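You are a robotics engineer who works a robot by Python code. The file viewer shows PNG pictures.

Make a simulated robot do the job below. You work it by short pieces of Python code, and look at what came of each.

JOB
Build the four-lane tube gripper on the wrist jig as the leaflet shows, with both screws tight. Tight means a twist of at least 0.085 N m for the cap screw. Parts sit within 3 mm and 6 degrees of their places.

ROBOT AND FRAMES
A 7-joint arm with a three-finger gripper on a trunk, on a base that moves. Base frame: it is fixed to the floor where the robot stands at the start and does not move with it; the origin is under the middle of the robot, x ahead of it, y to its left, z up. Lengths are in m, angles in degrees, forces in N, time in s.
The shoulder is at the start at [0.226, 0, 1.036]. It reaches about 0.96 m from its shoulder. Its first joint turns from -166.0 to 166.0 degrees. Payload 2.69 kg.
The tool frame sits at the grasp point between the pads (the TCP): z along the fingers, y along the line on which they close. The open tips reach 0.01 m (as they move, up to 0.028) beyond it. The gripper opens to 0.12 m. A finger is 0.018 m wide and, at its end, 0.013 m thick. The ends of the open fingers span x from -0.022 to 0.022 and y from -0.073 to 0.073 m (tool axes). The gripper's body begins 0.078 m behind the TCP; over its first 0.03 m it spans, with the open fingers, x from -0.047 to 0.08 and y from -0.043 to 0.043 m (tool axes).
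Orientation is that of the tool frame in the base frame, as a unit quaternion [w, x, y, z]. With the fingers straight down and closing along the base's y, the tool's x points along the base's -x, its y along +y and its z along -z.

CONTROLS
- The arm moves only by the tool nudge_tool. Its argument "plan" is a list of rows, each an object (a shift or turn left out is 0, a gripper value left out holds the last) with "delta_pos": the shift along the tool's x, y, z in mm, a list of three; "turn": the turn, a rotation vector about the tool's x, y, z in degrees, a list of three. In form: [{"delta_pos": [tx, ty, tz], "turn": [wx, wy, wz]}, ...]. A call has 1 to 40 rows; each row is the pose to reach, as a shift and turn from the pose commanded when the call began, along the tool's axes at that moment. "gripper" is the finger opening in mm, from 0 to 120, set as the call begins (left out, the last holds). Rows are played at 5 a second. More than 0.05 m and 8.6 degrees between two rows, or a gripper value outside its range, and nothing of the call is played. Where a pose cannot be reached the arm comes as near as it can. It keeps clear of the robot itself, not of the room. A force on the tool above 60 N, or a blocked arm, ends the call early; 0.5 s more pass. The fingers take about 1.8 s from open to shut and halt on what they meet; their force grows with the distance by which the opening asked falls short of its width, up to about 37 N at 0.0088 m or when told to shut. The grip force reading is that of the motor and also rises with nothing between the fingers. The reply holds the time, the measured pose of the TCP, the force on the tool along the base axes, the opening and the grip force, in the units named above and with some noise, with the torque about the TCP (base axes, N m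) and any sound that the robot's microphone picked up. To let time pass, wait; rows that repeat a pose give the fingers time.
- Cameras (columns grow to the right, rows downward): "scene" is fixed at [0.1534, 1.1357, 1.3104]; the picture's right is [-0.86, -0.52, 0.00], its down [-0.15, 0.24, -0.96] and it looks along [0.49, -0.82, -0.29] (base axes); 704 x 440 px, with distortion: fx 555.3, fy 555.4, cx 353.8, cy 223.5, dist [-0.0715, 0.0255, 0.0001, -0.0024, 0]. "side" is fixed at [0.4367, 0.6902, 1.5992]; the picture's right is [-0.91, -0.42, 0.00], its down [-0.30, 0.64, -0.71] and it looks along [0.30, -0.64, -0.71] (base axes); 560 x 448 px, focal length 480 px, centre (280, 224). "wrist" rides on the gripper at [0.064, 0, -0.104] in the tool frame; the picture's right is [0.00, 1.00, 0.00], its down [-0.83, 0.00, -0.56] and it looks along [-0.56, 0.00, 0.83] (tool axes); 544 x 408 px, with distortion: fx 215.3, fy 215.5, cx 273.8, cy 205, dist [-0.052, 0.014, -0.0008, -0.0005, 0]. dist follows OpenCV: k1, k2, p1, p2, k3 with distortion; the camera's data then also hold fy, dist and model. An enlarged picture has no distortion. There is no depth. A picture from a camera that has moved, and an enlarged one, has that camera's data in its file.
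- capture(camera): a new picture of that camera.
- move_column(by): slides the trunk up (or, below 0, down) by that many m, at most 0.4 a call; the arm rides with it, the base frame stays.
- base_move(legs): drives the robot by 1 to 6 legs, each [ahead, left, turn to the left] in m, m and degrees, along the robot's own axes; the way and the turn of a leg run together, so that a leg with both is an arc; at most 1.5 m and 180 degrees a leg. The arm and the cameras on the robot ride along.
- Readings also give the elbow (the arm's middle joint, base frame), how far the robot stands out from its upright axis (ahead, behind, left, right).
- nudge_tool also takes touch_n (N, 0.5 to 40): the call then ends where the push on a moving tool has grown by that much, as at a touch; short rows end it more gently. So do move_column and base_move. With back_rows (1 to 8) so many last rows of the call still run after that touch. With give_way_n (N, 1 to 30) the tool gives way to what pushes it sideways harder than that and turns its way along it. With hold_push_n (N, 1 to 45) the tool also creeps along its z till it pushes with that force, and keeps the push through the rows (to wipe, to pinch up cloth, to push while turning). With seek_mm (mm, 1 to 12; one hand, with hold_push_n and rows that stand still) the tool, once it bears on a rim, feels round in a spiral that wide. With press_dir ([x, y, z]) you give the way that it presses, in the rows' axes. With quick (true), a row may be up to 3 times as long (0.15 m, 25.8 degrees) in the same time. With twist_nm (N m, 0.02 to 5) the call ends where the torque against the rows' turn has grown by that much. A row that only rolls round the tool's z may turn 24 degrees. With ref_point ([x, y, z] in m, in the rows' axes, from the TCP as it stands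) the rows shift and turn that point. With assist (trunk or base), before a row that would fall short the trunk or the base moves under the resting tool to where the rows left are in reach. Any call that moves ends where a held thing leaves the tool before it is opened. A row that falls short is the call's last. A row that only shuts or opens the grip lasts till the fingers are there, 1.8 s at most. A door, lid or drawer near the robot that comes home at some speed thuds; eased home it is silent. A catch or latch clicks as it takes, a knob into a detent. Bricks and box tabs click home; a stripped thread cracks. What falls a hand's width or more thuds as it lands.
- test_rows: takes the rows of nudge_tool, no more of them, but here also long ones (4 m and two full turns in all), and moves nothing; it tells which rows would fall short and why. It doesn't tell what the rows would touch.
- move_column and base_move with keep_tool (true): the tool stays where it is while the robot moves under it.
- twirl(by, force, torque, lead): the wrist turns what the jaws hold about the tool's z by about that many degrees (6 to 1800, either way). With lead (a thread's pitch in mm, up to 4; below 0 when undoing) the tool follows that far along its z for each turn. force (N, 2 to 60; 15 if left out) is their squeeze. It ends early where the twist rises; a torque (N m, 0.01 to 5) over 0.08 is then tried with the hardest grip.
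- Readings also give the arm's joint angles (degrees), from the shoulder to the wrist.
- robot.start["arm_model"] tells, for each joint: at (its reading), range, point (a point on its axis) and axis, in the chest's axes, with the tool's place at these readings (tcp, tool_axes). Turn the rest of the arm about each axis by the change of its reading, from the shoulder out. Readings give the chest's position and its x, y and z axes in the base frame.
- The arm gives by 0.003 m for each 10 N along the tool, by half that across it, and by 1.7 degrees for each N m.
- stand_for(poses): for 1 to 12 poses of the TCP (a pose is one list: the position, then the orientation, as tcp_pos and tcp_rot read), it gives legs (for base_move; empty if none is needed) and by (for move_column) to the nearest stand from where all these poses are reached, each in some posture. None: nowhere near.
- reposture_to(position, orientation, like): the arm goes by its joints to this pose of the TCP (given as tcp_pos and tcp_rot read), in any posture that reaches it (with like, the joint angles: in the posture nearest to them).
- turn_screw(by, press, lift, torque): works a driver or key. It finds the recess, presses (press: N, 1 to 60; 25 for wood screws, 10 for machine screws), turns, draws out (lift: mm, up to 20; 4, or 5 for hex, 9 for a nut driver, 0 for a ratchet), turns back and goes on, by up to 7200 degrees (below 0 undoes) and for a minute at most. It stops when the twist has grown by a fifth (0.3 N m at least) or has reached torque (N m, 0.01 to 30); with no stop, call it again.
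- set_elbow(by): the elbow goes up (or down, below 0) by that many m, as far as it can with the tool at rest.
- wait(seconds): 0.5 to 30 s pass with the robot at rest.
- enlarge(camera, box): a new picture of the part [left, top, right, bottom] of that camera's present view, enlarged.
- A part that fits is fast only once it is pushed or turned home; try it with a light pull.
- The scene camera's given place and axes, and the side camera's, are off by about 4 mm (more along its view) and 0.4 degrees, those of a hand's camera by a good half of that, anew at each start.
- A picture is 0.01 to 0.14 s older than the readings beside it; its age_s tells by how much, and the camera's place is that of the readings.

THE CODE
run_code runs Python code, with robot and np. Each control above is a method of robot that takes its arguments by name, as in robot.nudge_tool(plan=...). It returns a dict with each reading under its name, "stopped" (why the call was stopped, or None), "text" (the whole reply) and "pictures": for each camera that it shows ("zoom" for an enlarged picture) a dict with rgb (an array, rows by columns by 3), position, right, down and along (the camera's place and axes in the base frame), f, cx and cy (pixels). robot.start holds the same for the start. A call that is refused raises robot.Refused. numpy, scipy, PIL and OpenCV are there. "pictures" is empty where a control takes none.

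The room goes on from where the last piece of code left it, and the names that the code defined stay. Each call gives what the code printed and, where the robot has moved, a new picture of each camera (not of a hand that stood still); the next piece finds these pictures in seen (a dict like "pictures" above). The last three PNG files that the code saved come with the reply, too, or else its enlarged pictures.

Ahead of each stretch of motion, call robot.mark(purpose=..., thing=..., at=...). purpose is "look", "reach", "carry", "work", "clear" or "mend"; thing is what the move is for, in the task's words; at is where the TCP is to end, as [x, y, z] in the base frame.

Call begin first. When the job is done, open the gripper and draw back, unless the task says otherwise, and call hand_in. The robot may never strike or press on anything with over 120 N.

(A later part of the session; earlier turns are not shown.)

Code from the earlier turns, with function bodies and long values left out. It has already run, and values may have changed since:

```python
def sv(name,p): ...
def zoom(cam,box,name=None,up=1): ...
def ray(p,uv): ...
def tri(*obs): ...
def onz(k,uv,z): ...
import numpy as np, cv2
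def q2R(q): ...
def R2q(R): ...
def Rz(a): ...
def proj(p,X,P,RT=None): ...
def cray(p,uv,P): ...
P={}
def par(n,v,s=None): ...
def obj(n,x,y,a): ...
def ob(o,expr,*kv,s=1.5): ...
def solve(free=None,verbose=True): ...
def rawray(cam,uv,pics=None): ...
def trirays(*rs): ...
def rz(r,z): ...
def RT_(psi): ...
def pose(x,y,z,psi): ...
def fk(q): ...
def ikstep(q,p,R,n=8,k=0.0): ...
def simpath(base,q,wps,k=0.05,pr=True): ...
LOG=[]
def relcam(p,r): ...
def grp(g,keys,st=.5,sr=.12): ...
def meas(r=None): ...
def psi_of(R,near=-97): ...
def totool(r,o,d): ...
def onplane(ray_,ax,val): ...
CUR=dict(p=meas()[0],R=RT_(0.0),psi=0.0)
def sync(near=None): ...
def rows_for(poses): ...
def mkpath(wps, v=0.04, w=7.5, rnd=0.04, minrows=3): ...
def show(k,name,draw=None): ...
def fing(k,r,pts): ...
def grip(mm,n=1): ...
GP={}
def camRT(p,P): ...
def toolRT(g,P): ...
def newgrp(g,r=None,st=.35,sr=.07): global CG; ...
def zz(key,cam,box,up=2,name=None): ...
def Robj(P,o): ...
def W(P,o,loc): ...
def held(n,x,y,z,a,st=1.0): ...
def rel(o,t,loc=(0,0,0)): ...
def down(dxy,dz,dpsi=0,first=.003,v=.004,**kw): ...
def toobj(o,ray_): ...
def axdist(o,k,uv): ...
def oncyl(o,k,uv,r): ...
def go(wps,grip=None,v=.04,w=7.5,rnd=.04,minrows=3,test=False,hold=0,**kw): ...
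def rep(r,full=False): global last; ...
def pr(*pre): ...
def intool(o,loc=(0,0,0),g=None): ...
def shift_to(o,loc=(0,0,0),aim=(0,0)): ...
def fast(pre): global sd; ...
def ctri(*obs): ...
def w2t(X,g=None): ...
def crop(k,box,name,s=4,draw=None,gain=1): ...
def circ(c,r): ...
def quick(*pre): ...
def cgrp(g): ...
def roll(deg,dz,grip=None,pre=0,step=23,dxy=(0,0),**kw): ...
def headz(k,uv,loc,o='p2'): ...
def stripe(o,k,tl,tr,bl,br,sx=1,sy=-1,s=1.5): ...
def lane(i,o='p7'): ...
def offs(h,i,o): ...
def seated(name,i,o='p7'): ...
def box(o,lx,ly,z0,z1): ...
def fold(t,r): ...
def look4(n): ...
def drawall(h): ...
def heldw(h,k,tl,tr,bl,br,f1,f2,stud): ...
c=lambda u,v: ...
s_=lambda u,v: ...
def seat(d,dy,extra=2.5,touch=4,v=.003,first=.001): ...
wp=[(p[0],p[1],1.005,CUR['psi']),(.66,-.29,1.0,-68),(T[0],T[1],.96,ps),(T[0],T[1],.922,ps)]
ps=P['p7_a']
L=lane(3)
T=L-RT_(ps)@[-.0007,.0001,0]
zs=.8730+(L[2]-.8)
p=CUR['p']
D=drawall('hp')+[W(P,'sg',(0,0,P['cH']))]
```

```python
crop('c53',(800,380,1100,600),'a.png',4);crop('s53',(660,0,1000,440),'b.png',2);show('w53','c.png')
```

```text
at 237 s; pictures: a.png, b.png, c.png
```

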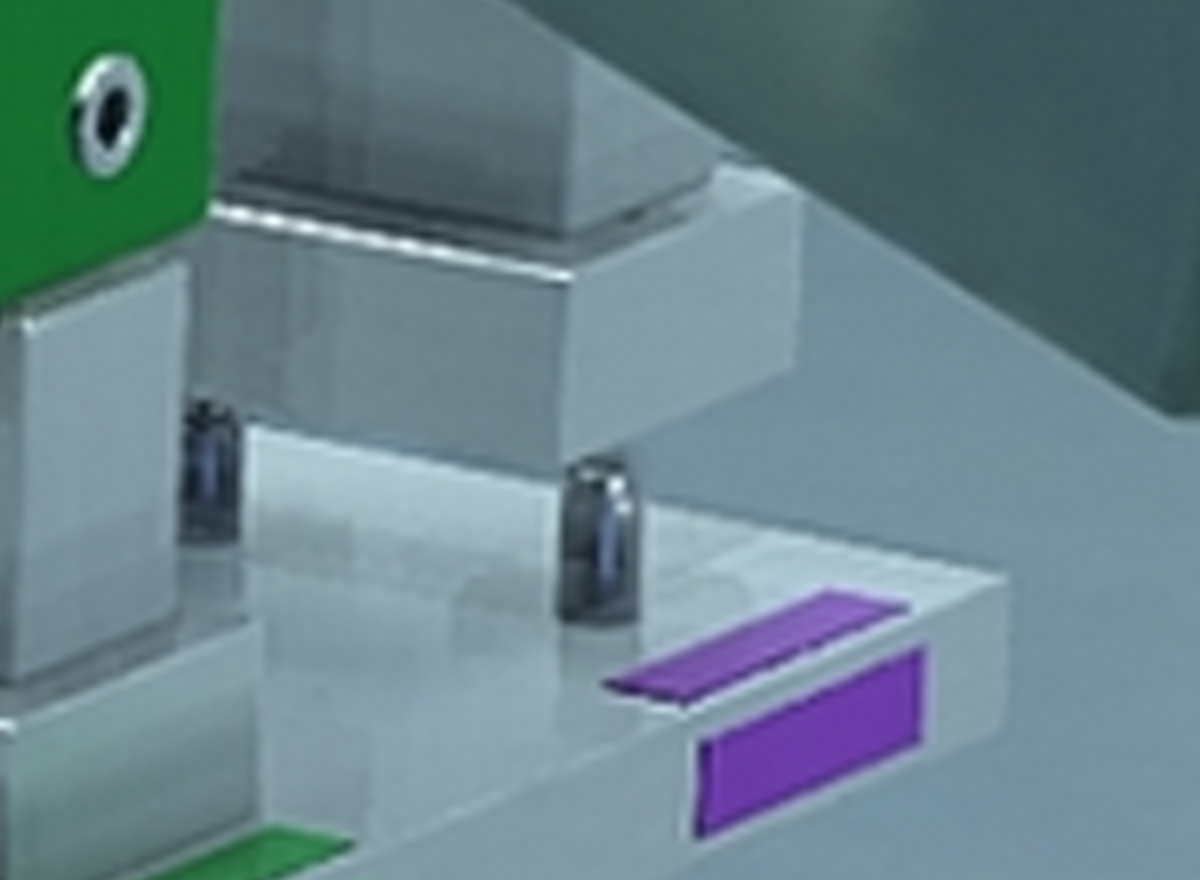

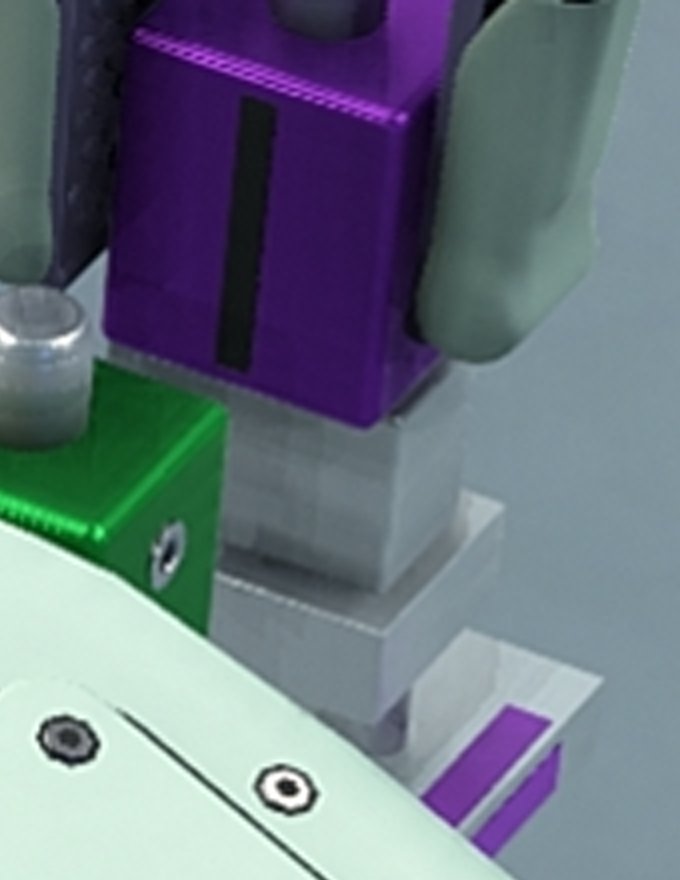

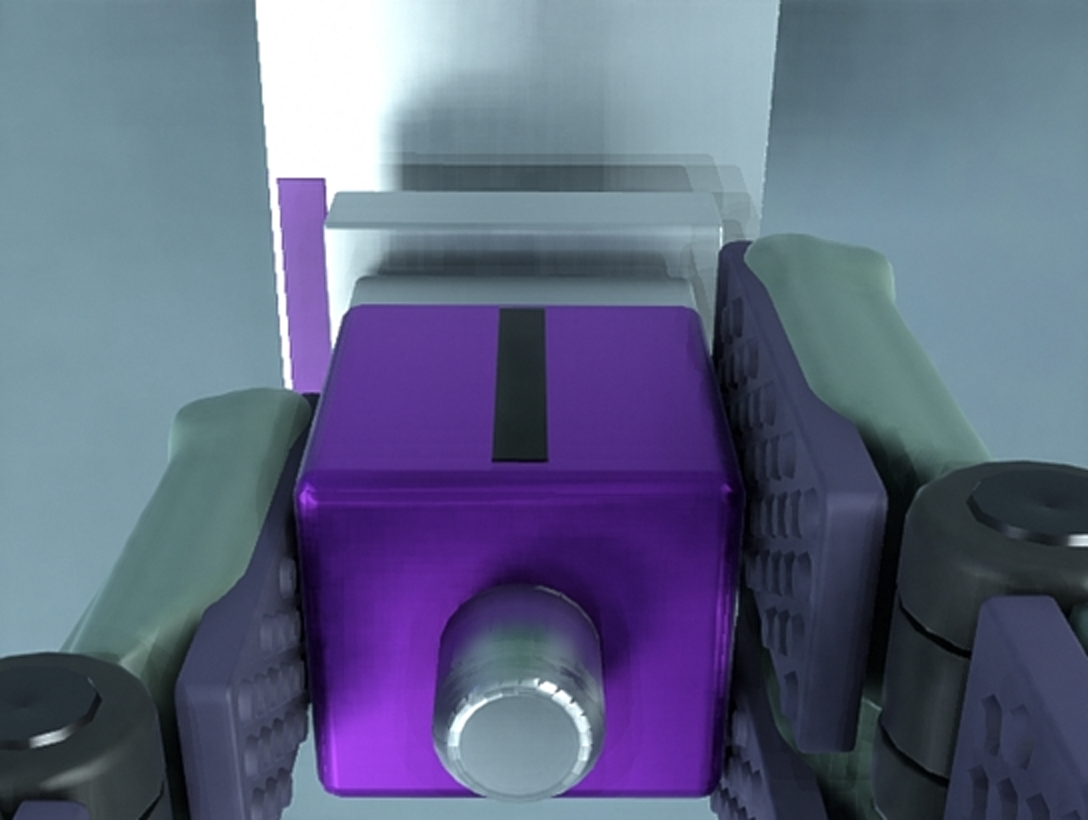

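```python
heldw('hp','w53',(492,461),(548,461),(499,309),(544,309),(326,227),(722,227),(519,745))
c=lambda u,v:(800+u/4,380+v/4);s_=lambda u,v:(660+u/2,v/2)
ob('hp','(fL,-fW,fH)',('c53',c(569,278)),('s53',s_(384,634)));ob('hp','(fL,fW,fH)',('c53',c(803,186)),('s53',s_(506,506)));ob('hp','(fL,fW,0)',('c53',c(795,368)),s=2);ob('hp','(fL,-fW,0)',('s53',s_(375,724)),s=2)
stripe('hp','s53',s_(242,95),s_(276,103),s_(216,364),s_(250,374))
ob('jig','((jL-jS),-(jW-jS),jSz)',('v53',(357,310)));ob('jig','((jL-jS),(jW-jS),jSz)',('v53',(709,308)))
ob('jig','(jL,-jW,jH)',('v53',(327,351)),s=2.5);ob('jig','(jL,jW,jH)',('v53',(742,350)),s=2.5)
obj('p8',P['p7_x'],P['p7_y'],P['p7_a']);par('p8_z',P['p7_z'],.15)
par('p8_x',P['p7_x'],.3);par('p8_y',P['p7_y'],.3)
ob('p8','(rL,-rW,rH)',('c53',c(1008,578)),('s53',s_(604,679)));ob('p8','(-rL,rW,rH)',('c53',(277,714)),('s53',(138,856)));ob('p8','(-rL,-rW,rH)',('c53',(494,766)))
ob('p8','(lx3,-ly3,rH+rP)',('c53',c(599,464)));ob('p8','(lx0,-ly0,rH+rP)',('c53',(470,679)));ob('p8','(lx0,ly0,rH+rP)',('c53',(424,668)))
ob('p8','(lx2,0,rH+cH+.5)',('v53',(526,198)),('s53',(676,159)),s=3)
quick('hp_','g53_','p8_')
d,dy=offs('hp',3,'p8')
def drawall(h,b='p8'):
    pins=[W(P,b,(P['lx%d'%i],s*P['ly%d'%i],P['rH']+P['rP'])) for i in range(4) for s in(1,-1)]
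    js=[W(P,'jig',(a*(P['jL']-P['jS']),b_*(P['jW']-P['jS']),P['jSz'])) for a in(1,-1) for b_ in(1,-1)]
    return (box(h,P['fL'],P['fW'],0,P['fH'])+[W(P,h,(0,0,P['cH']))] if h else [])+box(b,P['rL'],P['rW'],0,P['rH'])[1:]+pins+js+[W(P,b,(P['lx%d'%i],0,P['rH']+P['cH']+.5)) for i in range(4)]
D=drawall('hp');show('w53','a.png',D);show('v53','b.png',D);crop('c53',(800,380,1100,600),'c.png',4,D)
```

```text
rms 0.43528043348094597
g53_t0=0.37(0.18)  g53_r0=0.11(0.11)  g53_t1=0.82(0.25)  g53_r1=-0.12(0.10)  g53_t2=-0.67(0.47)  g53_r2=0.02(0.15)  hp_x=729.87(0.15)  hp_y=-279.52(0.23)  hp_a=-187.45(0.28)  hp_z=88.80(0.21)  hp_rx=-0.01(0.16)  hp_ry=-0.05(0.14)  p8_x=741.76(0.13)  p8_y=-186.67(0.20)  p8_a=-97.84(0.07)  p8_z=51.89(0.11)
foot minus lane [ 0.9941  0.7001 13.4872] yaw 0.39187835461095233 tilt -0.005136459760500033 -0.04747217268255988 in tool (array([-0.8489,  0.1004, 72.3855]), np.float64(-97.6044088353902))
at 237 s; pictures: a.png, b.png, c.png
```

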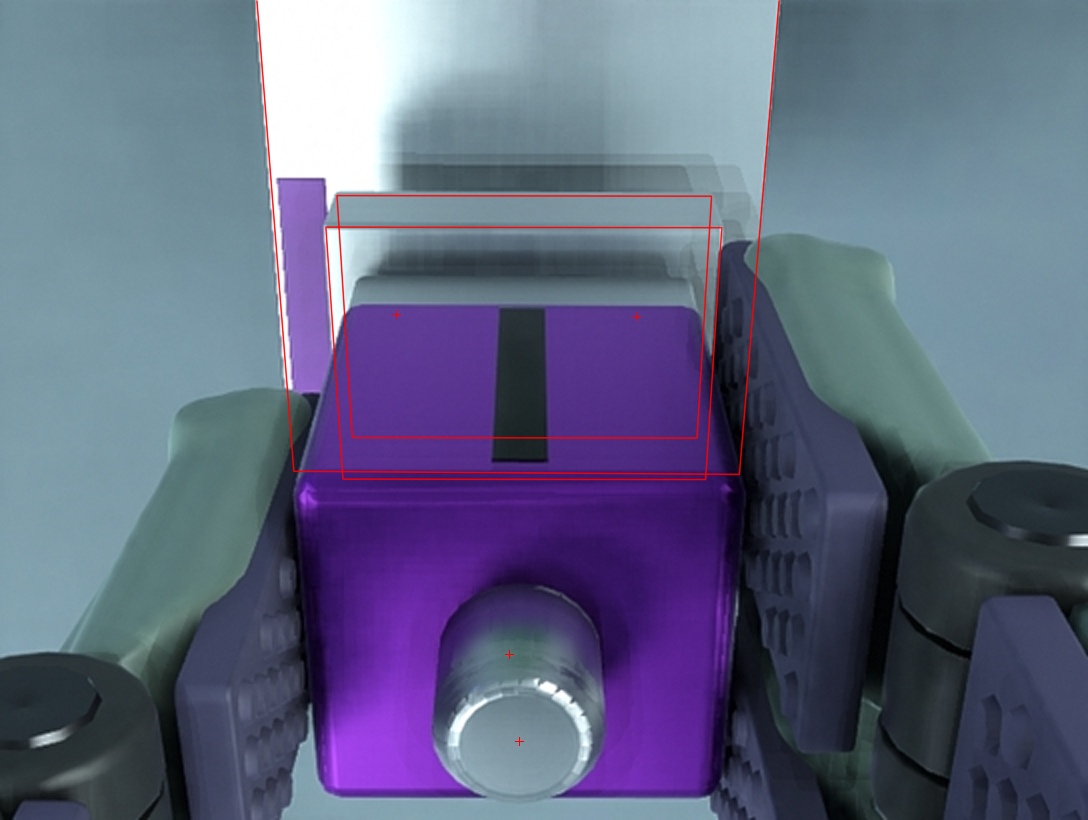

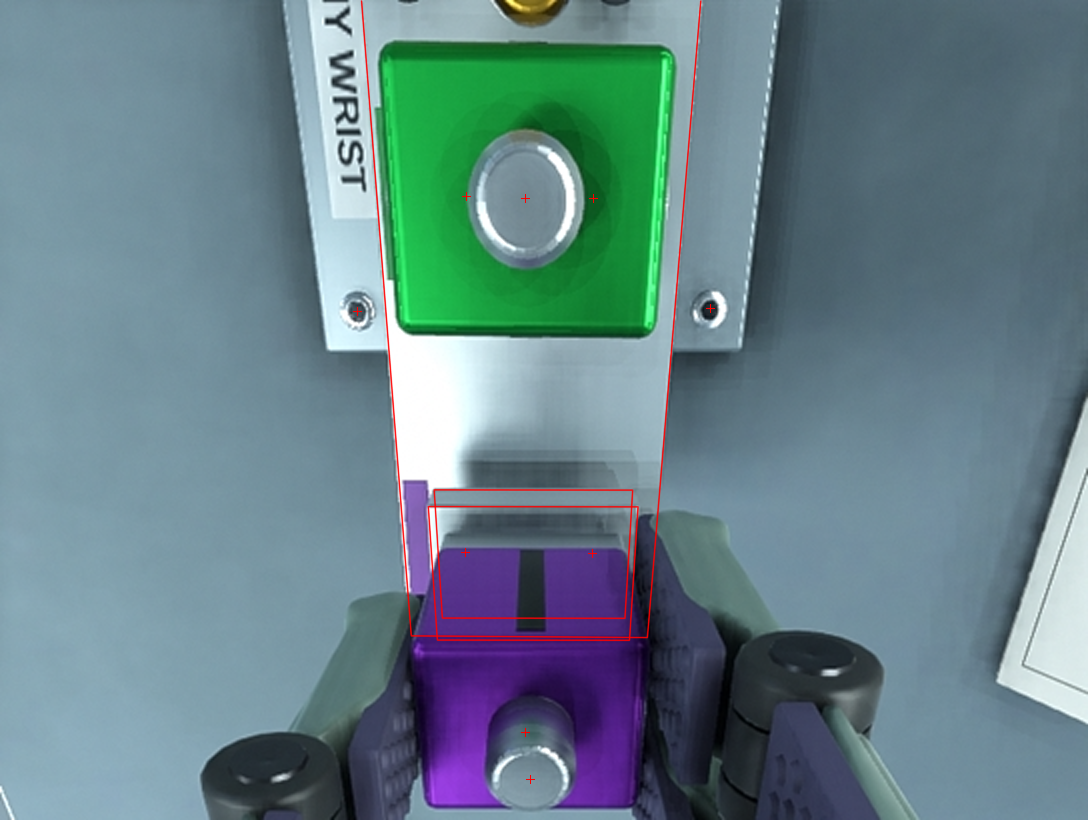

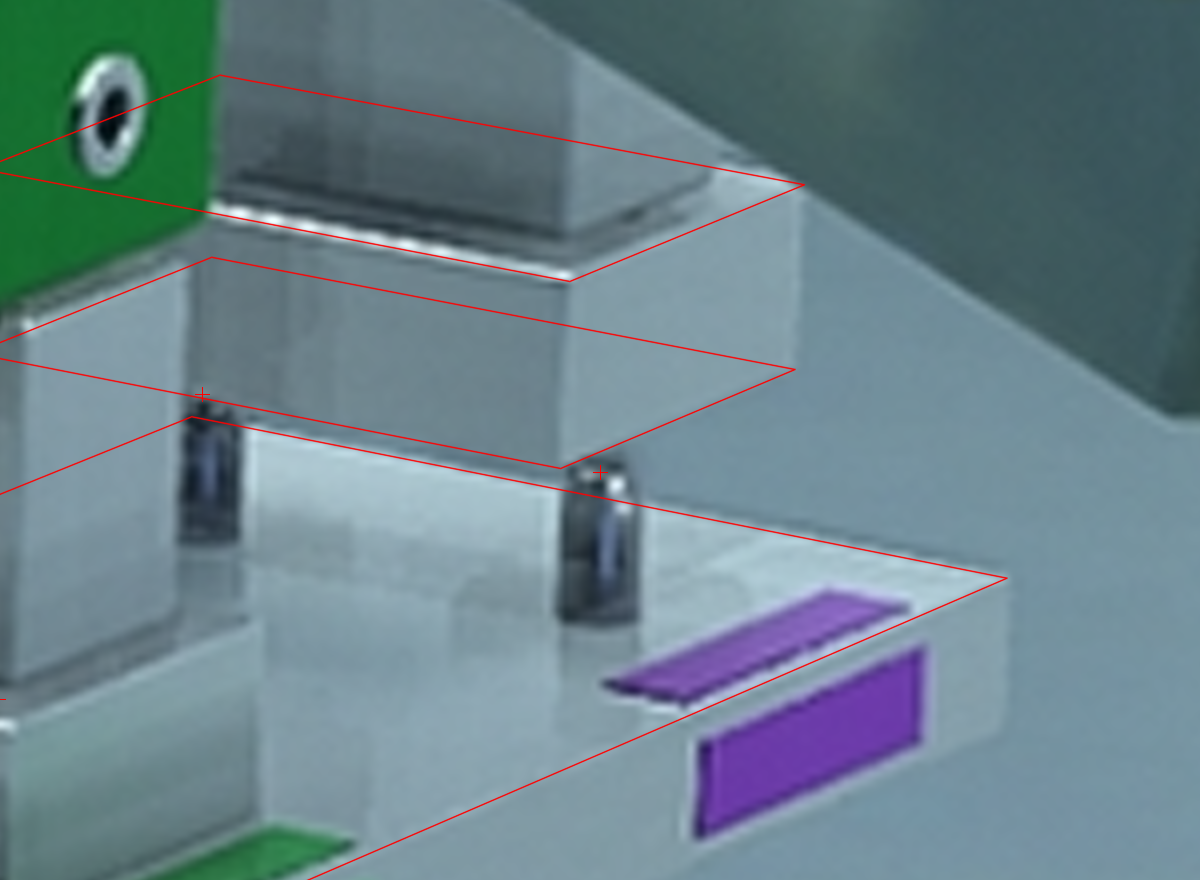

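```python
r=seat(d,dy*.8,extra=1.5,touch=3.5,first=.002)
look4(54);seated('sp',3,'p8')
D=drawall('sp');show('v54','a.png');show('c54','b.png',D);show('s54','c.png',D)
```

```text
t 238.4 pos [ 0.7271 -0.2797  0.9471] psi -98.03 zaxis [0.003  0.0026] F [0.6, -0.2, 0.9] T [0.01, 0.02, 0.0] open 0.0322 gf 37.2 
  q [8.2, 104.9, 83.4, 85.6, -104.4, -97.7, 2.3] elbow [0.7291, 0.0784, 1.1257]
  rows 8 cmd [ 0.7284 -0.2803  0.9469] -97.94 meas-cmd mm [-1.2666  0.6179  0.2396]
travel 14.799999999999924 expected 13.487190719219
at 238 s; pictures: scene, wrist, side, a.png, b.png, c.png
```

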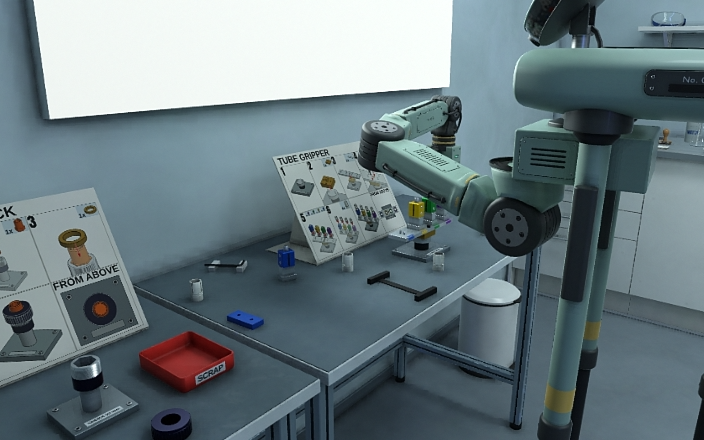

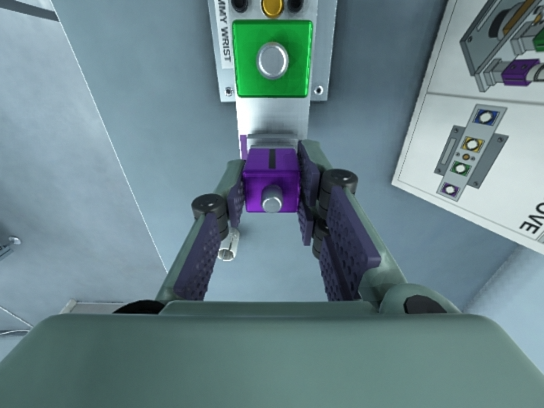

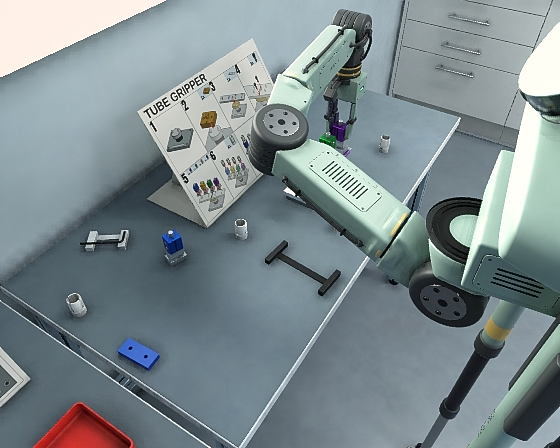

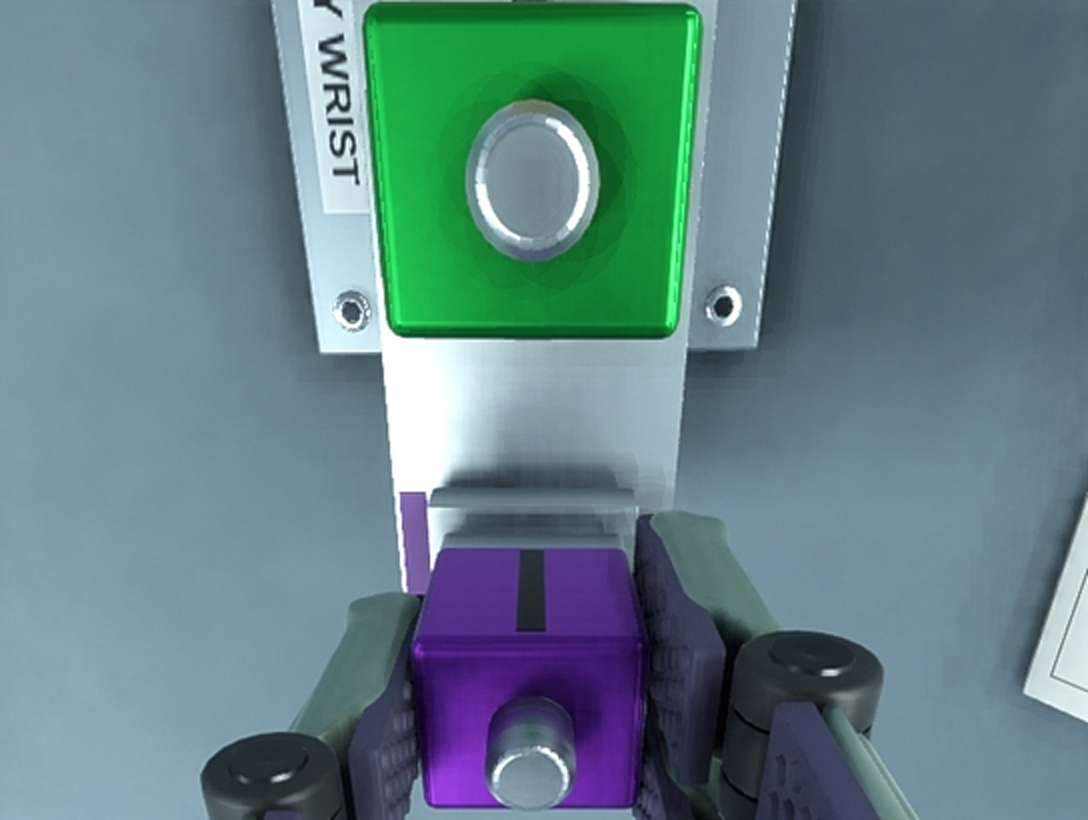

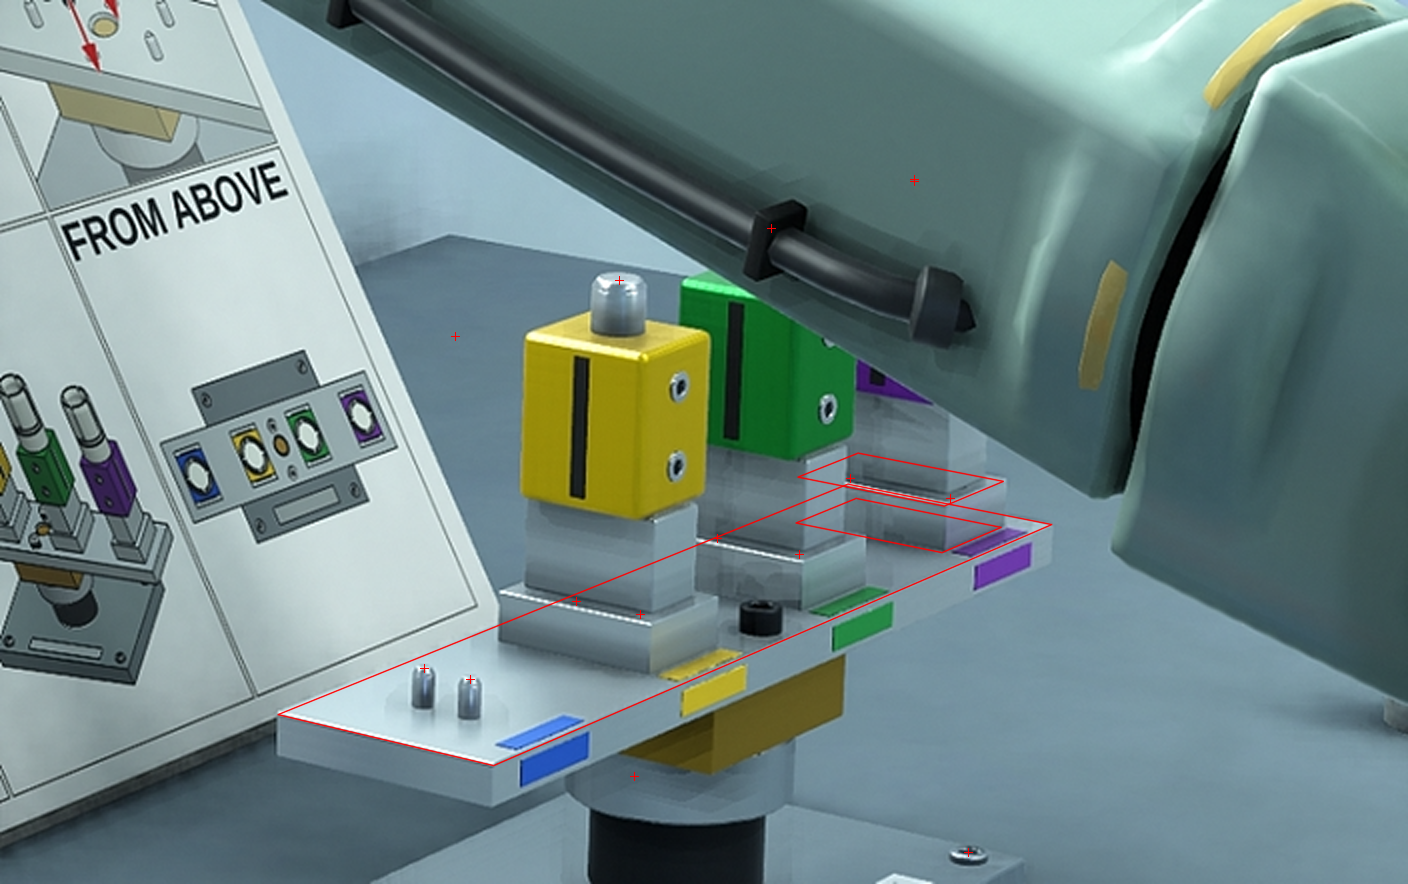

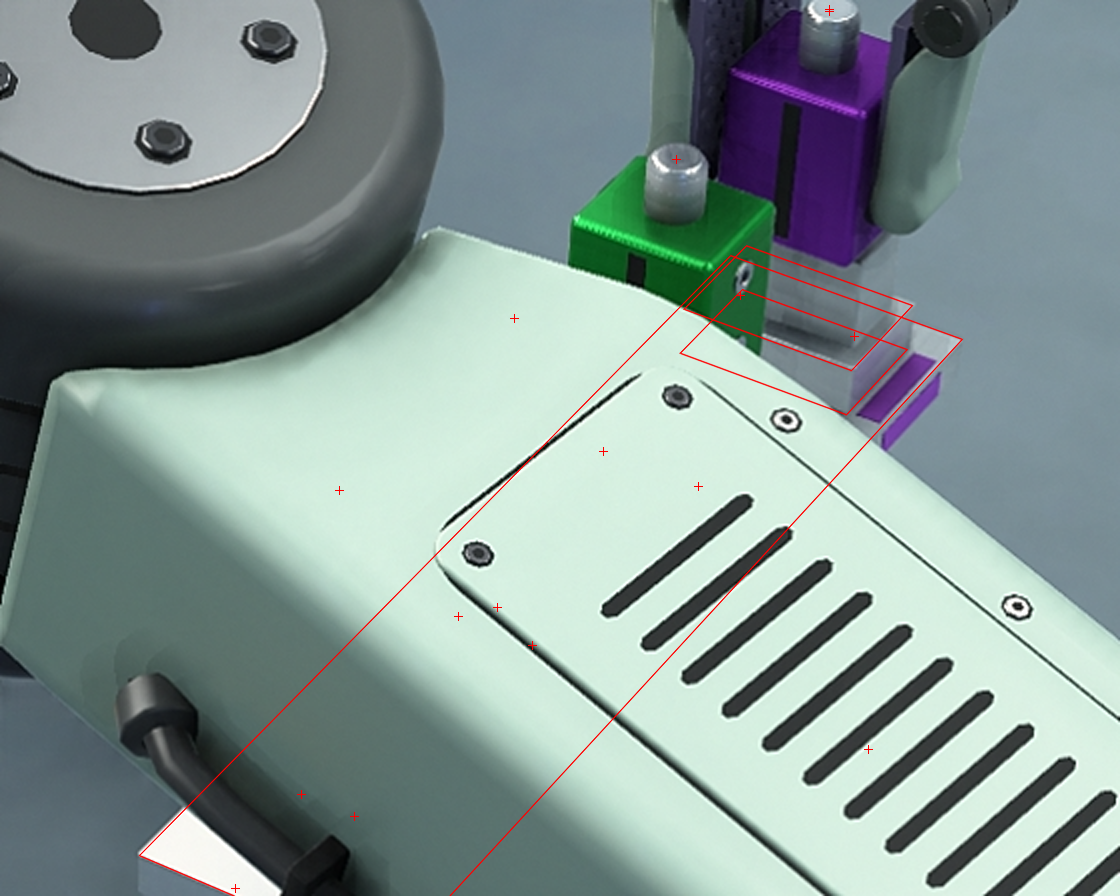

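```python
robot.mark(purpose='work',thing='purple cylinder',at=list(CUR['p']-[0,0,.001]))
p=CUR['p'].copy()
r=go([(p[0],p[1],p[2]-.0012,CUR['psi'])],v=.0005,minrows=3,touch_n=3.5)
look4(55)
D=drawall('sp');show('c55','b.png',D);show('s55','c.png',D)
```

```text
t 239.6 pos [ 0.7268 -0.28    0.9467] psi -98.03 zaxis [0.003  0.0026] F [0.3, -0.9, 2.6] T [-0.05, -0.01, 0.04] open 0.0322 gf 36.8 
  q [8.2, 104.8, 83.4, 85.7, -104.3, -97.6, 2.3] elbow [0.727, 0.0764, 1.1263]
  rows 5 cmd [ 0.7284 -0.2803  0.9457] -97.94 meas-cmd mm [-1.5666  0.3179  1.0396]
at 240 s; pictures: scene, wrist, side, a.png, b.png, c.png
```

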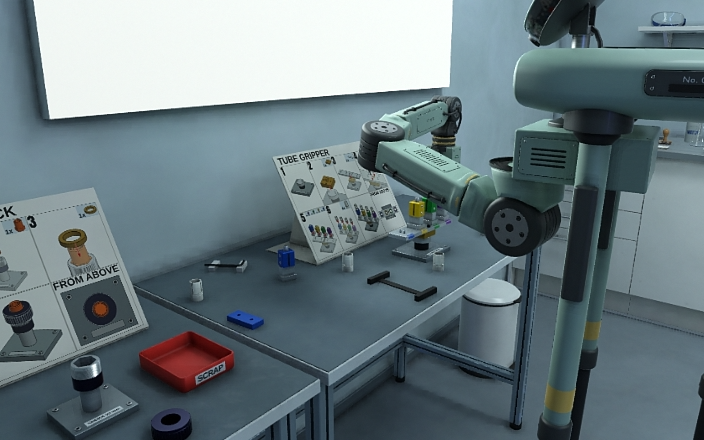

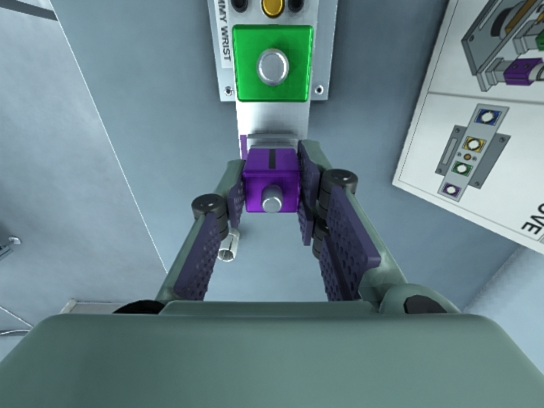

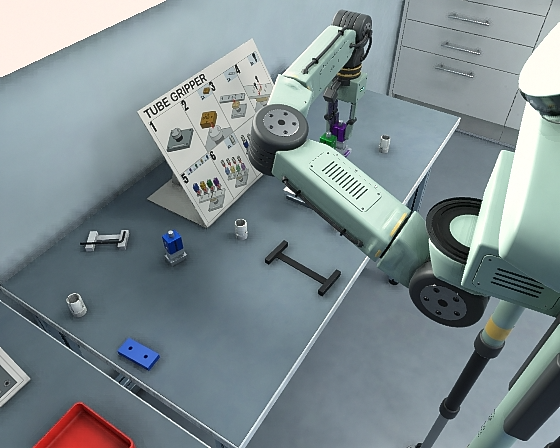

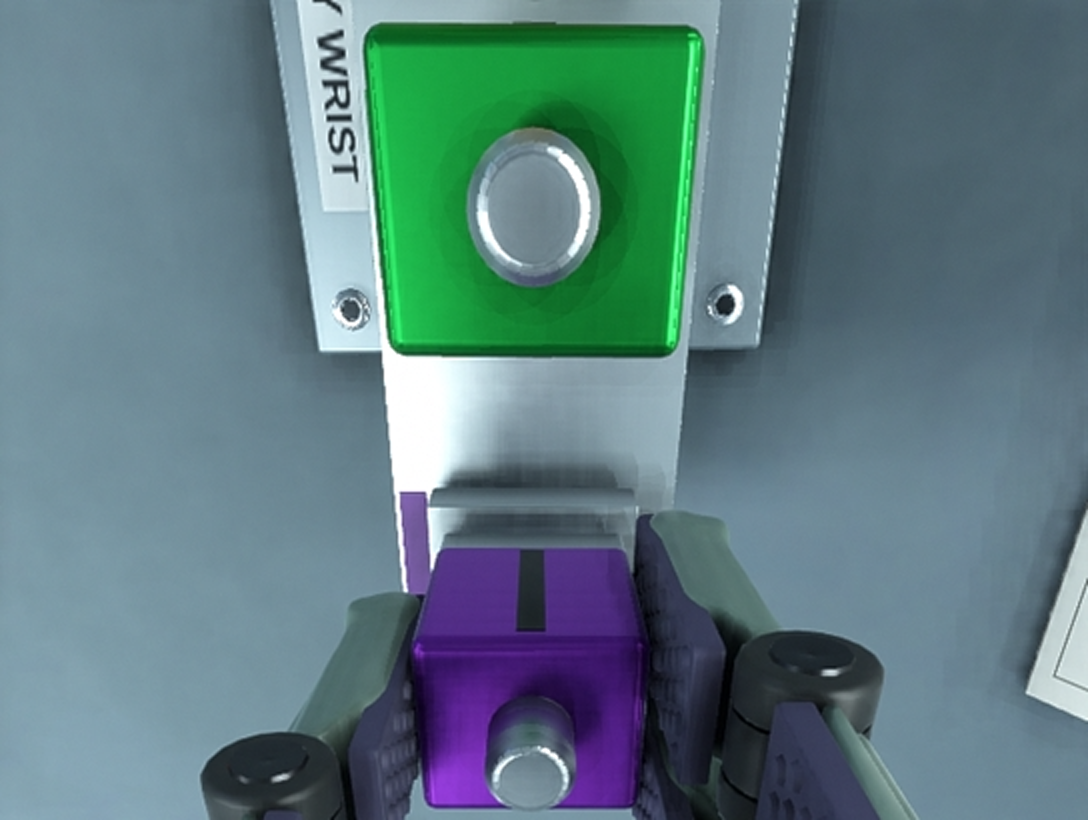

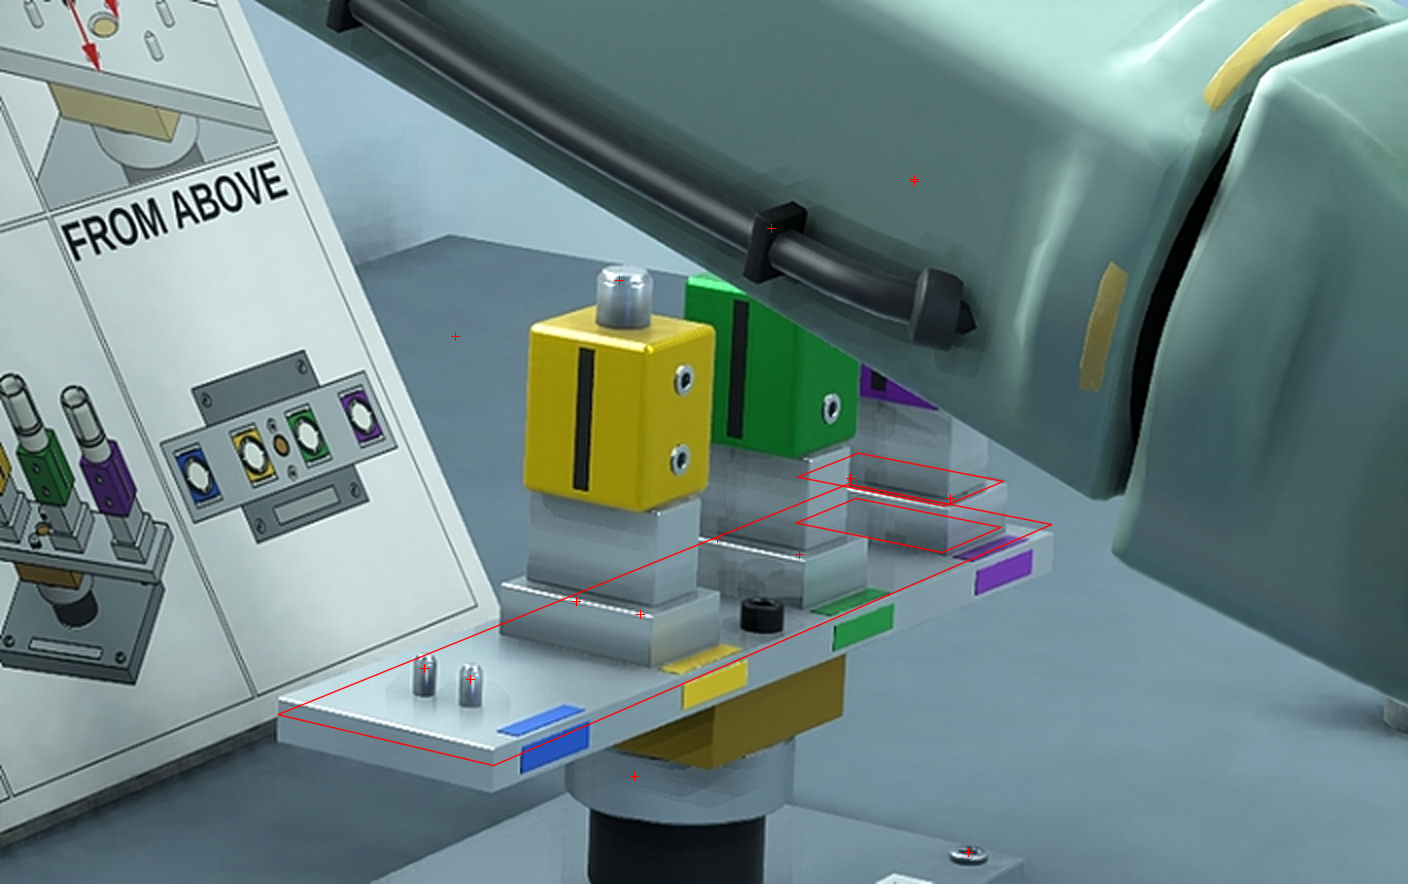

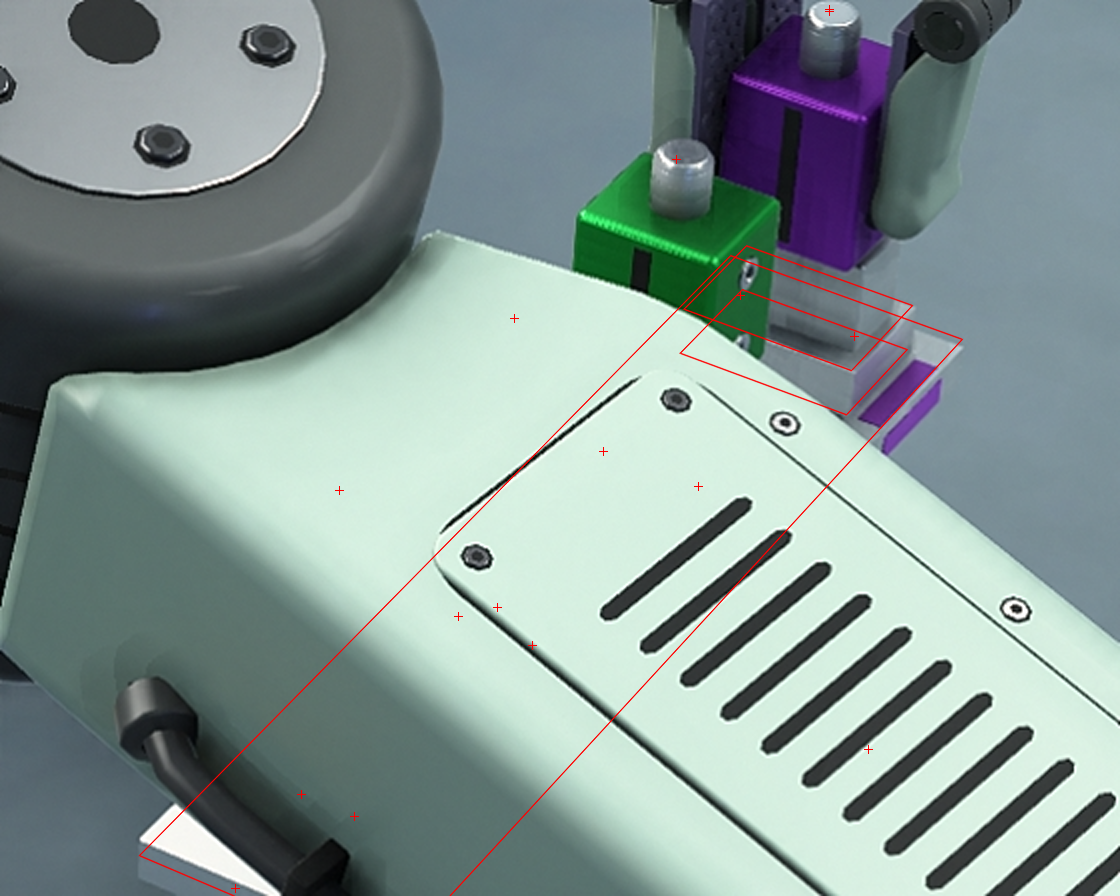

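```python
print({k:round(float(v),2) for k,v in P.items() if '_' not in k})
print({k:round(float(v),2) for k,v in P.items() if k.startswith(('jig_','pb_','p2_'))})
for i,l in enumerate(LOG):
    ex=[x for x in l['text'].split('\n') if x.startswith(('heard','stopped','mean force'))]
    print(i,l['t'],np.round(l['tcp_pos'],4),l['wrist_force'],l['opening'],' | '.join(x[:60] for x in ex))
```

```text
{'tz': 799.99, 'jL': 64.36, 'jW': 54.48, 'jH': 11.05, 'jS': 9.39, 'jSz': 13.29, 'jP': 18.06, 'jPz': 60.41, 'bL': 27.82, 'bW': 25.8, 'bH': 15.53, 'bS': 19.93, 'bB': 24.54, 'rL': 117.77, 'rW': 27.88, 'rH': 23.42, 'rT': 9.48, 'rP': 9.05, 'hL': 35.82, 'hW': 15.75, 'hH': 11.15, 'hS': 18.05, 'hZ': 21.48, 'fL': 19.79, 'fW': 13.68, 'fH': 11.29, 'cH': 83.42, 'tH': 43.56, 'lx0': -94.62, 'ly0': 5.94, 'lx1': -31.42, 'ly1': 8.48, 'lx2': 31.36, 'ly2': 10.96, 'lx3': 94.43, 'ly3': 13.52, 'bS2': 14.2, 'rS': 20.05, 'rS2': 14.0, 'bS2x': 0.07, 'rS2x': -0.08, 'cW': 13.99, 'sw': 1.96, 'sz0': 36.53, 'sz1': 68.72}
{'jig_x': 741.51, 'jig_y': -187.0, 'jig_a': -97.01, 'pb_x': 741.15, 'pb_y': -186.78, 'pb_a': -97.15, 'pb_z': 50.05, 'p2_x': 742.09, 'p2_y': -187.11, 'p2_a': -97.03, 'p2_z': 51.96}
0 2.0 [ 0.5829 -0.2252  1.0403] [0.5, 0.1, -0.3] 0.1199 
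1 6.7 [0.934  0.2578 0.8853] [0.2, 0.1, 0.0] 0.0674 
2 8.4 [0.9332 0.2571 0.8302] [-0.4, 0.3, -0.2] 0.0674 
3 9.3 [0.9332 0.2571 0.8303] [0.1, -0.2, -0.6] 0.052 mean force: [-0.01, -0.16, 0.0]
4 13.3 [ 0.7418 -0.1862  0.9002] [0.2, 0.6, -1.2] 0.052 
5 15.6 [ 0.7406 -0.1861  0.8803] [0.7, 1.2, 0.8] 0.052 stopped in row 9: the force on the tool changed by as much a
6 16.4 [ 0.7405 -0.1861  0.8803] [0.8, 1.0, -0.2] 0.0715 mean force: [0.16, -0.24, 0.32]
7 20.2 [0.6752 0.0614 0.8801] [-0.3, 0.1, 0.0] 0.0715 
8 21.6 [0.677  0.0645 0.8364] [-0.4, -0.6, -0.6] 0.0715 
9 22.6 [0.677  0.0644 0.8364] [0.1, -0.2, -0.1] 0.0561 mean force: [0.2, 0.14, 0.23]
10 26.4 [ 0.7402 -0.1867  0.9019] [0.9, -0.9, -4.0] 0.0561 
11 28.4 [ 0.7417 -0.1873  0.8885] [-0.4, 0.5, -1.8] 0.0561 stopped in row 8: the force on the tool changed by as much a
12 29.4 [ 0.7418 -0.1873  0.8886] [0.9, -0.2, 0.5] 0.0679 mean force: [-0.14, 0.01, -0.92]
13 30.5 [ 0.7416 -0.1883  0.929 ] [0.2, 0.5, 0.5] 0.0679 
14 34.7 [0.8486 0.3847 0.8659] [0.6, 0.6, 1.3] 0.0201 
15 35.9 [0.8476 0.3836 0.8415] [0.5, -1.2, 0.5] 0.0201 
16 37.0 [0.8477 0.3835 0.8412] [0.1, -0.4, -0.6] 0.0072 mean force: [0.06, -0.15, 0.1]
17 38.3 [0.8481 0.3844 0.8643] [-0.7, -0.8, -0.4] 0.0067 
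18 42.8 [ 0.72   -0.1848  0.9223] [-0.3, -0.3, 0.0] 0.0067 
19 45.0 [ 0.7201 -0.1839  0.9078] [0.3, -0.2, 0.6] 0.0067 stopped in row 9: the force on the tool changed by as much a
20 47.4 [ 0.7229 -0.1841  0.9063] [-4.0, 1.2, 3.5] 0.0062 
21 51.5 [ 0.7225 -0.1864  0.9073] [0.8, -0.6, -0.6] 0.012 
22 55.1 [ 0.7229 -0.1846  0.9067] [-1.1, -0.4, -0.1] 0.0071 
23 58.6 [ 0.7222 -0.1861  0.9073] [-0.4, -0.2, -0.4] 0.0122 
24 62.3 [ 0.7223 -0.1832  0.9047] [-0.9, 0.2, 1.0] 0.0068 
25 65.8 [ 0.7225 -0.1868  0.9063] [0.3, -0.5, -0.1] 0.0121 
26 69.4 [ 0.7223 -0.1832  0.9061] [-0.3, 1.9, 3.6] 0.0058 
27 72.9 [ 0.722  -0.1861  0.9056] [0.0, 0.3, -0.5] 0.0121 
28 76.6 [ 0.7216 -0.1834  0.9062] [-1.6, -0.1, 1.8] 0.0061 
29 80.1 [ 0.7223 -0.1857  0.9048] [0.9, 0.2, -0.1] 0.0118 
30 84.2 [ 0.7224 -0.184   0.9054] [-1.3, -0.4, -0.6] 0.0054 
31 87.6 [ 0.7234 -0.1849  0.9047] [-0.7, 0.8, 0.1] 0.012 
32 91.2 [ 0.7232 -0.1833  0.905 ] [-0.2, 0.0, 3.0] 0.0051 
33 94.8 [ 0.7244 -0.1863  0.9042] [0.1, -0.7, 0.8] 0.0122 
34 101.0 [ 0.7236 -0.1835  0.9025] [-0.2, 0.1, 1.1] 0.0052 
35 103.9 [ 0.7236 -0.186   0.9029] [-0.5, 1.0, 0.7] 0.0052 stopped in row 6: the torque grew by the amount asked; the c
36 105.0 [ 0.7236 -0.186   0.9029] [-0.8, -2.0, 0.2] 0.0052 stopped in row 4: the torque grew by the amount asked; the c
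37 105.5 [ 0.7227 -0.1838  0.9033] [0.5, 0.1, 1.8] 0.0134 mean force: [0.7, -0.16, 1.09]
38 111.2 [0.8838 0.3828 0.8602] [0.9, 0.5, 0.0] 0.0141 
39 112.7 [0.8834 0.3822 0.8411] [0.0, -0.4, 0.0] 0.0141 
40 113.4 [0.8834 0.3822 0.8414] [0.8, -0.4, 0.5] 0.0072 mean force: [0.32, 0.24, 0.29]
41 114.7 [0.8836 0.383  0.863 ] [0.4, -0.1, 0.6] 0.0069 
42 119.1 [ 0.754  -0.1889  0.9212] [0.2, 0.1, -0.3] 0.0069 
43 121.7 [ 0.754  -0.1882  0.9058] [0.5, 0.4, 0.7] 0.0069 stopped in row 10: the force on the tool changed by as much 
44 123.7 [ 0.7554 -0.1865  0.9048] [0.7, -1.9, 2.8] 0.0069 
45 127.3 [ 0.7563 -0.1887  0.9053] [0.1, -0.3, -0.2] 0.0122 
46 131.4 [ 0.7565 -0.1864  0.904 ] [0.7, 0.3, 0.2] 0.0067 
47 135.1 [ 0.7555 -0.1899  0.9052] [0.4, -0.8, -0.1] 0.0114 
48 139.6 [ 0.756  -0.188   0.9041] [-1.1, -1.4, 0.3] 0.0075 
49 144.1 [ 0.7557 -0.1873  0.9063] [-0.1, -0.4, 0.1] 0.0118 
50 148.0 [ 0.7558 -0.1869  0.9041] [-0.3, -0.9, 0.3] 0.0068 
51 151.8 [ 0.7575 -0.1889  0.9042] [-0.2, -0.4, -0.9] 0.0116 
52 155.6 [ 0.7566 -0.187   0.9031] [-2.3, -1.8, 0.8] 0.0072 
53 159.3 [ 0.7572 -0.188   0.905 ] [0.2, -0.5, -0.4] 0.0114 
54 163.4 [ 0.7563 -0.1868  0.9031] [-1.2, -2.3, 0.2] 0.0072 
55 167.1 [ 0.7568 -0.19    0.9043] [-0.7, -0.5, -0.4] 0.0115 
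56 170.9 [ 0.7575 -0.1863  0.9025] [1.1, -0.5, 0.3] 0.0063 
57 174.4 [ 0.7567 -0.1905  0.9035] [-1.0, -0.1, 0.7] 0.0117 
58 179.7 [ 0.7544 -0.1871  0.9037] [-0.2, 0.9, -0.3] 0.0051 stopped in row 17: the torque grew by the amount asked; the 
59 181.3 [ 0.7545 -0.1874  0.9037] [-0.4, 0.0, -0.5] 0.0051 
60 182.7 [ 0.7546 -0.1873  0.9037] [0.2, 0.9, -0.1] 0.0051 
61 185.0 [ 0.7549 -0.1883  0.9032] [0.3, 0.7, -0.3] 0.0051 
62 185.6 [ 0.7549 -0.1884  0.9031] [0.7, 0.2, 0.2] 0.0126 mean force: [-0.23, 0.16, 0.66]
63 187.7 [ 0.7209 -0.1816  0.9031] [-0.3, -0.4, 0.9] 0.0126 
64 191.4 [ 0.7206 -0.1813  0.9033] [0.0, 0.7, 1.1] 0.0052 
65 192.1 [ 0.7206 -0.1815  0.9033] [-0.2, -1.2, -0.2] 0.0052 
66 192.7 [ 0.7207 -0.1816  0.9032] [0.6, -0.1, -0.4] 0.0129 mean force: [0.09, 0.05, 0.8]
67 193.8 [ 0.7214 -0.1826  0.93  ] [0.5, 0.5, -0.6] 0.0129 
68 198.7 [0.6473 0.393  0.9201] [-0.2, 0.3, -0.2] 0.0502 
69 200.0 [0.648  0.3936 0.8724] [0.2, 0.3, 0.0] 0.0502 
70 201.0 [0.6481 0.3936 0.8725] [-0.1, 0.2, -0.5] 0.0322 mean force: [0.27, 0.19, -0.13]
71 205.4 [ 0.7459 -0.1574  0.9623] [0.0, -0.5, -1.3] 0.0322 
72 207.6 [ 0.746  -0.1559  0.9484] [0.3, -0.6, 0.6] 0.0322 heard: snap | stopped in row 9: the force on the tool changed by as much a
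73 209.0 [ 0.746  -0.1558  0.9484] [0.0, 0.3, 4.0] 0.0322 
74 210.2 [ 0.746  -0.1559  0.9484] [0.4, 0.0, 0.0] 0.0502 mean force: [-0.22, -0.14, 0.1]
75 214.1 [0.7113 0.3199 0.9216] [-0.6, 0.9, -0.1] 0.0502 
76 215.2 [0.7114 0.3196 0.9218] [-1.3, 0.0, -0.2] 0.0502 mean force: [0.03, -0.21, 0.15]
77 216.6 [0.7696 0.3731 0.9223] [-0.5, 0.2, 0.8] 0.0502 
78 218.4 [0.7703 0.3732 0.8708] [-1.0, 0.1, -1.0] 0.0502 
79 219.4 [0.7702 0.3732 0.8708] [-0.3, -0.3, -0.2] 0.032 mean force: [0.02, -0.14, 0.19]
80 224.2 [ 0.7399 -0.2168  0.96  ] [0.2, -0.2, -0.9] 0.032 
81 225.3 [ 0.7358 -0.2177  0.9581] [-0.4, 0.3, -0.5] 0.032 
82 227.4 [ 0.737  -0.2176  0.9482] [1.0, 0.2, -0.2] 0.032 heard: snap | stopped in row 8: the force on the tool changed by as much a
83 228.0 [ 0.7363 -0.2178  0.9488] [0.5, -0.4, -0.8] 0.0501 mean force: [0.02, -0.02, -0.06]
84 231.0 [ 0.585  -0.362   0.9209] [-0.8, 0.2, 0.9] 0.0503 mean force: [0.17, -0.19, -0.33]
85 232.5 [ 0.5856 -0.3606  0.8724] [-0.1, 0.0, -0.4] 0.0503 
86 233.5 [ 0.5856 -0.3606  0.8723] [0.5, 0.3, 0.4] 0.0322 mean force: [0.16, 0.12, -0.08]
87 236.6 [ 0.7293 -0.2785  0.9619] [-0.5, -0.3, -2.2] 0.0322 mean force: [-0.15, -0.27, -1.51]
88 238.4 [ 0.7271 -0.2797  0.9471] [0.6, -0.2, 0.9] 0.0322 
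89 239.6 [ 0.7268 -0.28    0.9467] [0.3, -0.9, 2.6] 0.0322
at 240 s; pictures: none, as the robot has not moved
```

```python
p=CUR['p'].copy()
robot.mark(purpose='mend',thing='purple cylinder',at=[p[0],p[1],.9484])
r=go([(p[0],p[1],.9484,CUR['psi'])],v=.001,minrows=3,hold=1)
look4(56)
zz('s56b','side',[130,210,223,284.4])
D=drawall('sp');show('s56b','a.png',box('blu',P['fL'],P['fW'],0,P['fH'])+[W(P,'blu',(0,0,P['cH']))]);show('c56','b.png',D);show('s56','c.png',D)
```

```text
t 241.1 pos [ 0.728  -0.2806  0.9478] psi -97.95 zaxis [0.0045 0.0039] F [-0.1, -0.8, -0.9] T [0.0, 0.0, 0.02] open 0.0322 gf 37.3 
  q [8.2, 104.9, 83.3, 85.5, -104.4, -97.8, 2.4] elbow [0.7304, 0.0804, 1.1267]
  rows 7 cmd [ 0.7284 -0.2803  0.9484] -97.94 meas-cmd mm [-0.3666 -0.2821 -0.6   ]
at 241 s; pictures: scene, wrist, side, a.png, b.png, c.png
```

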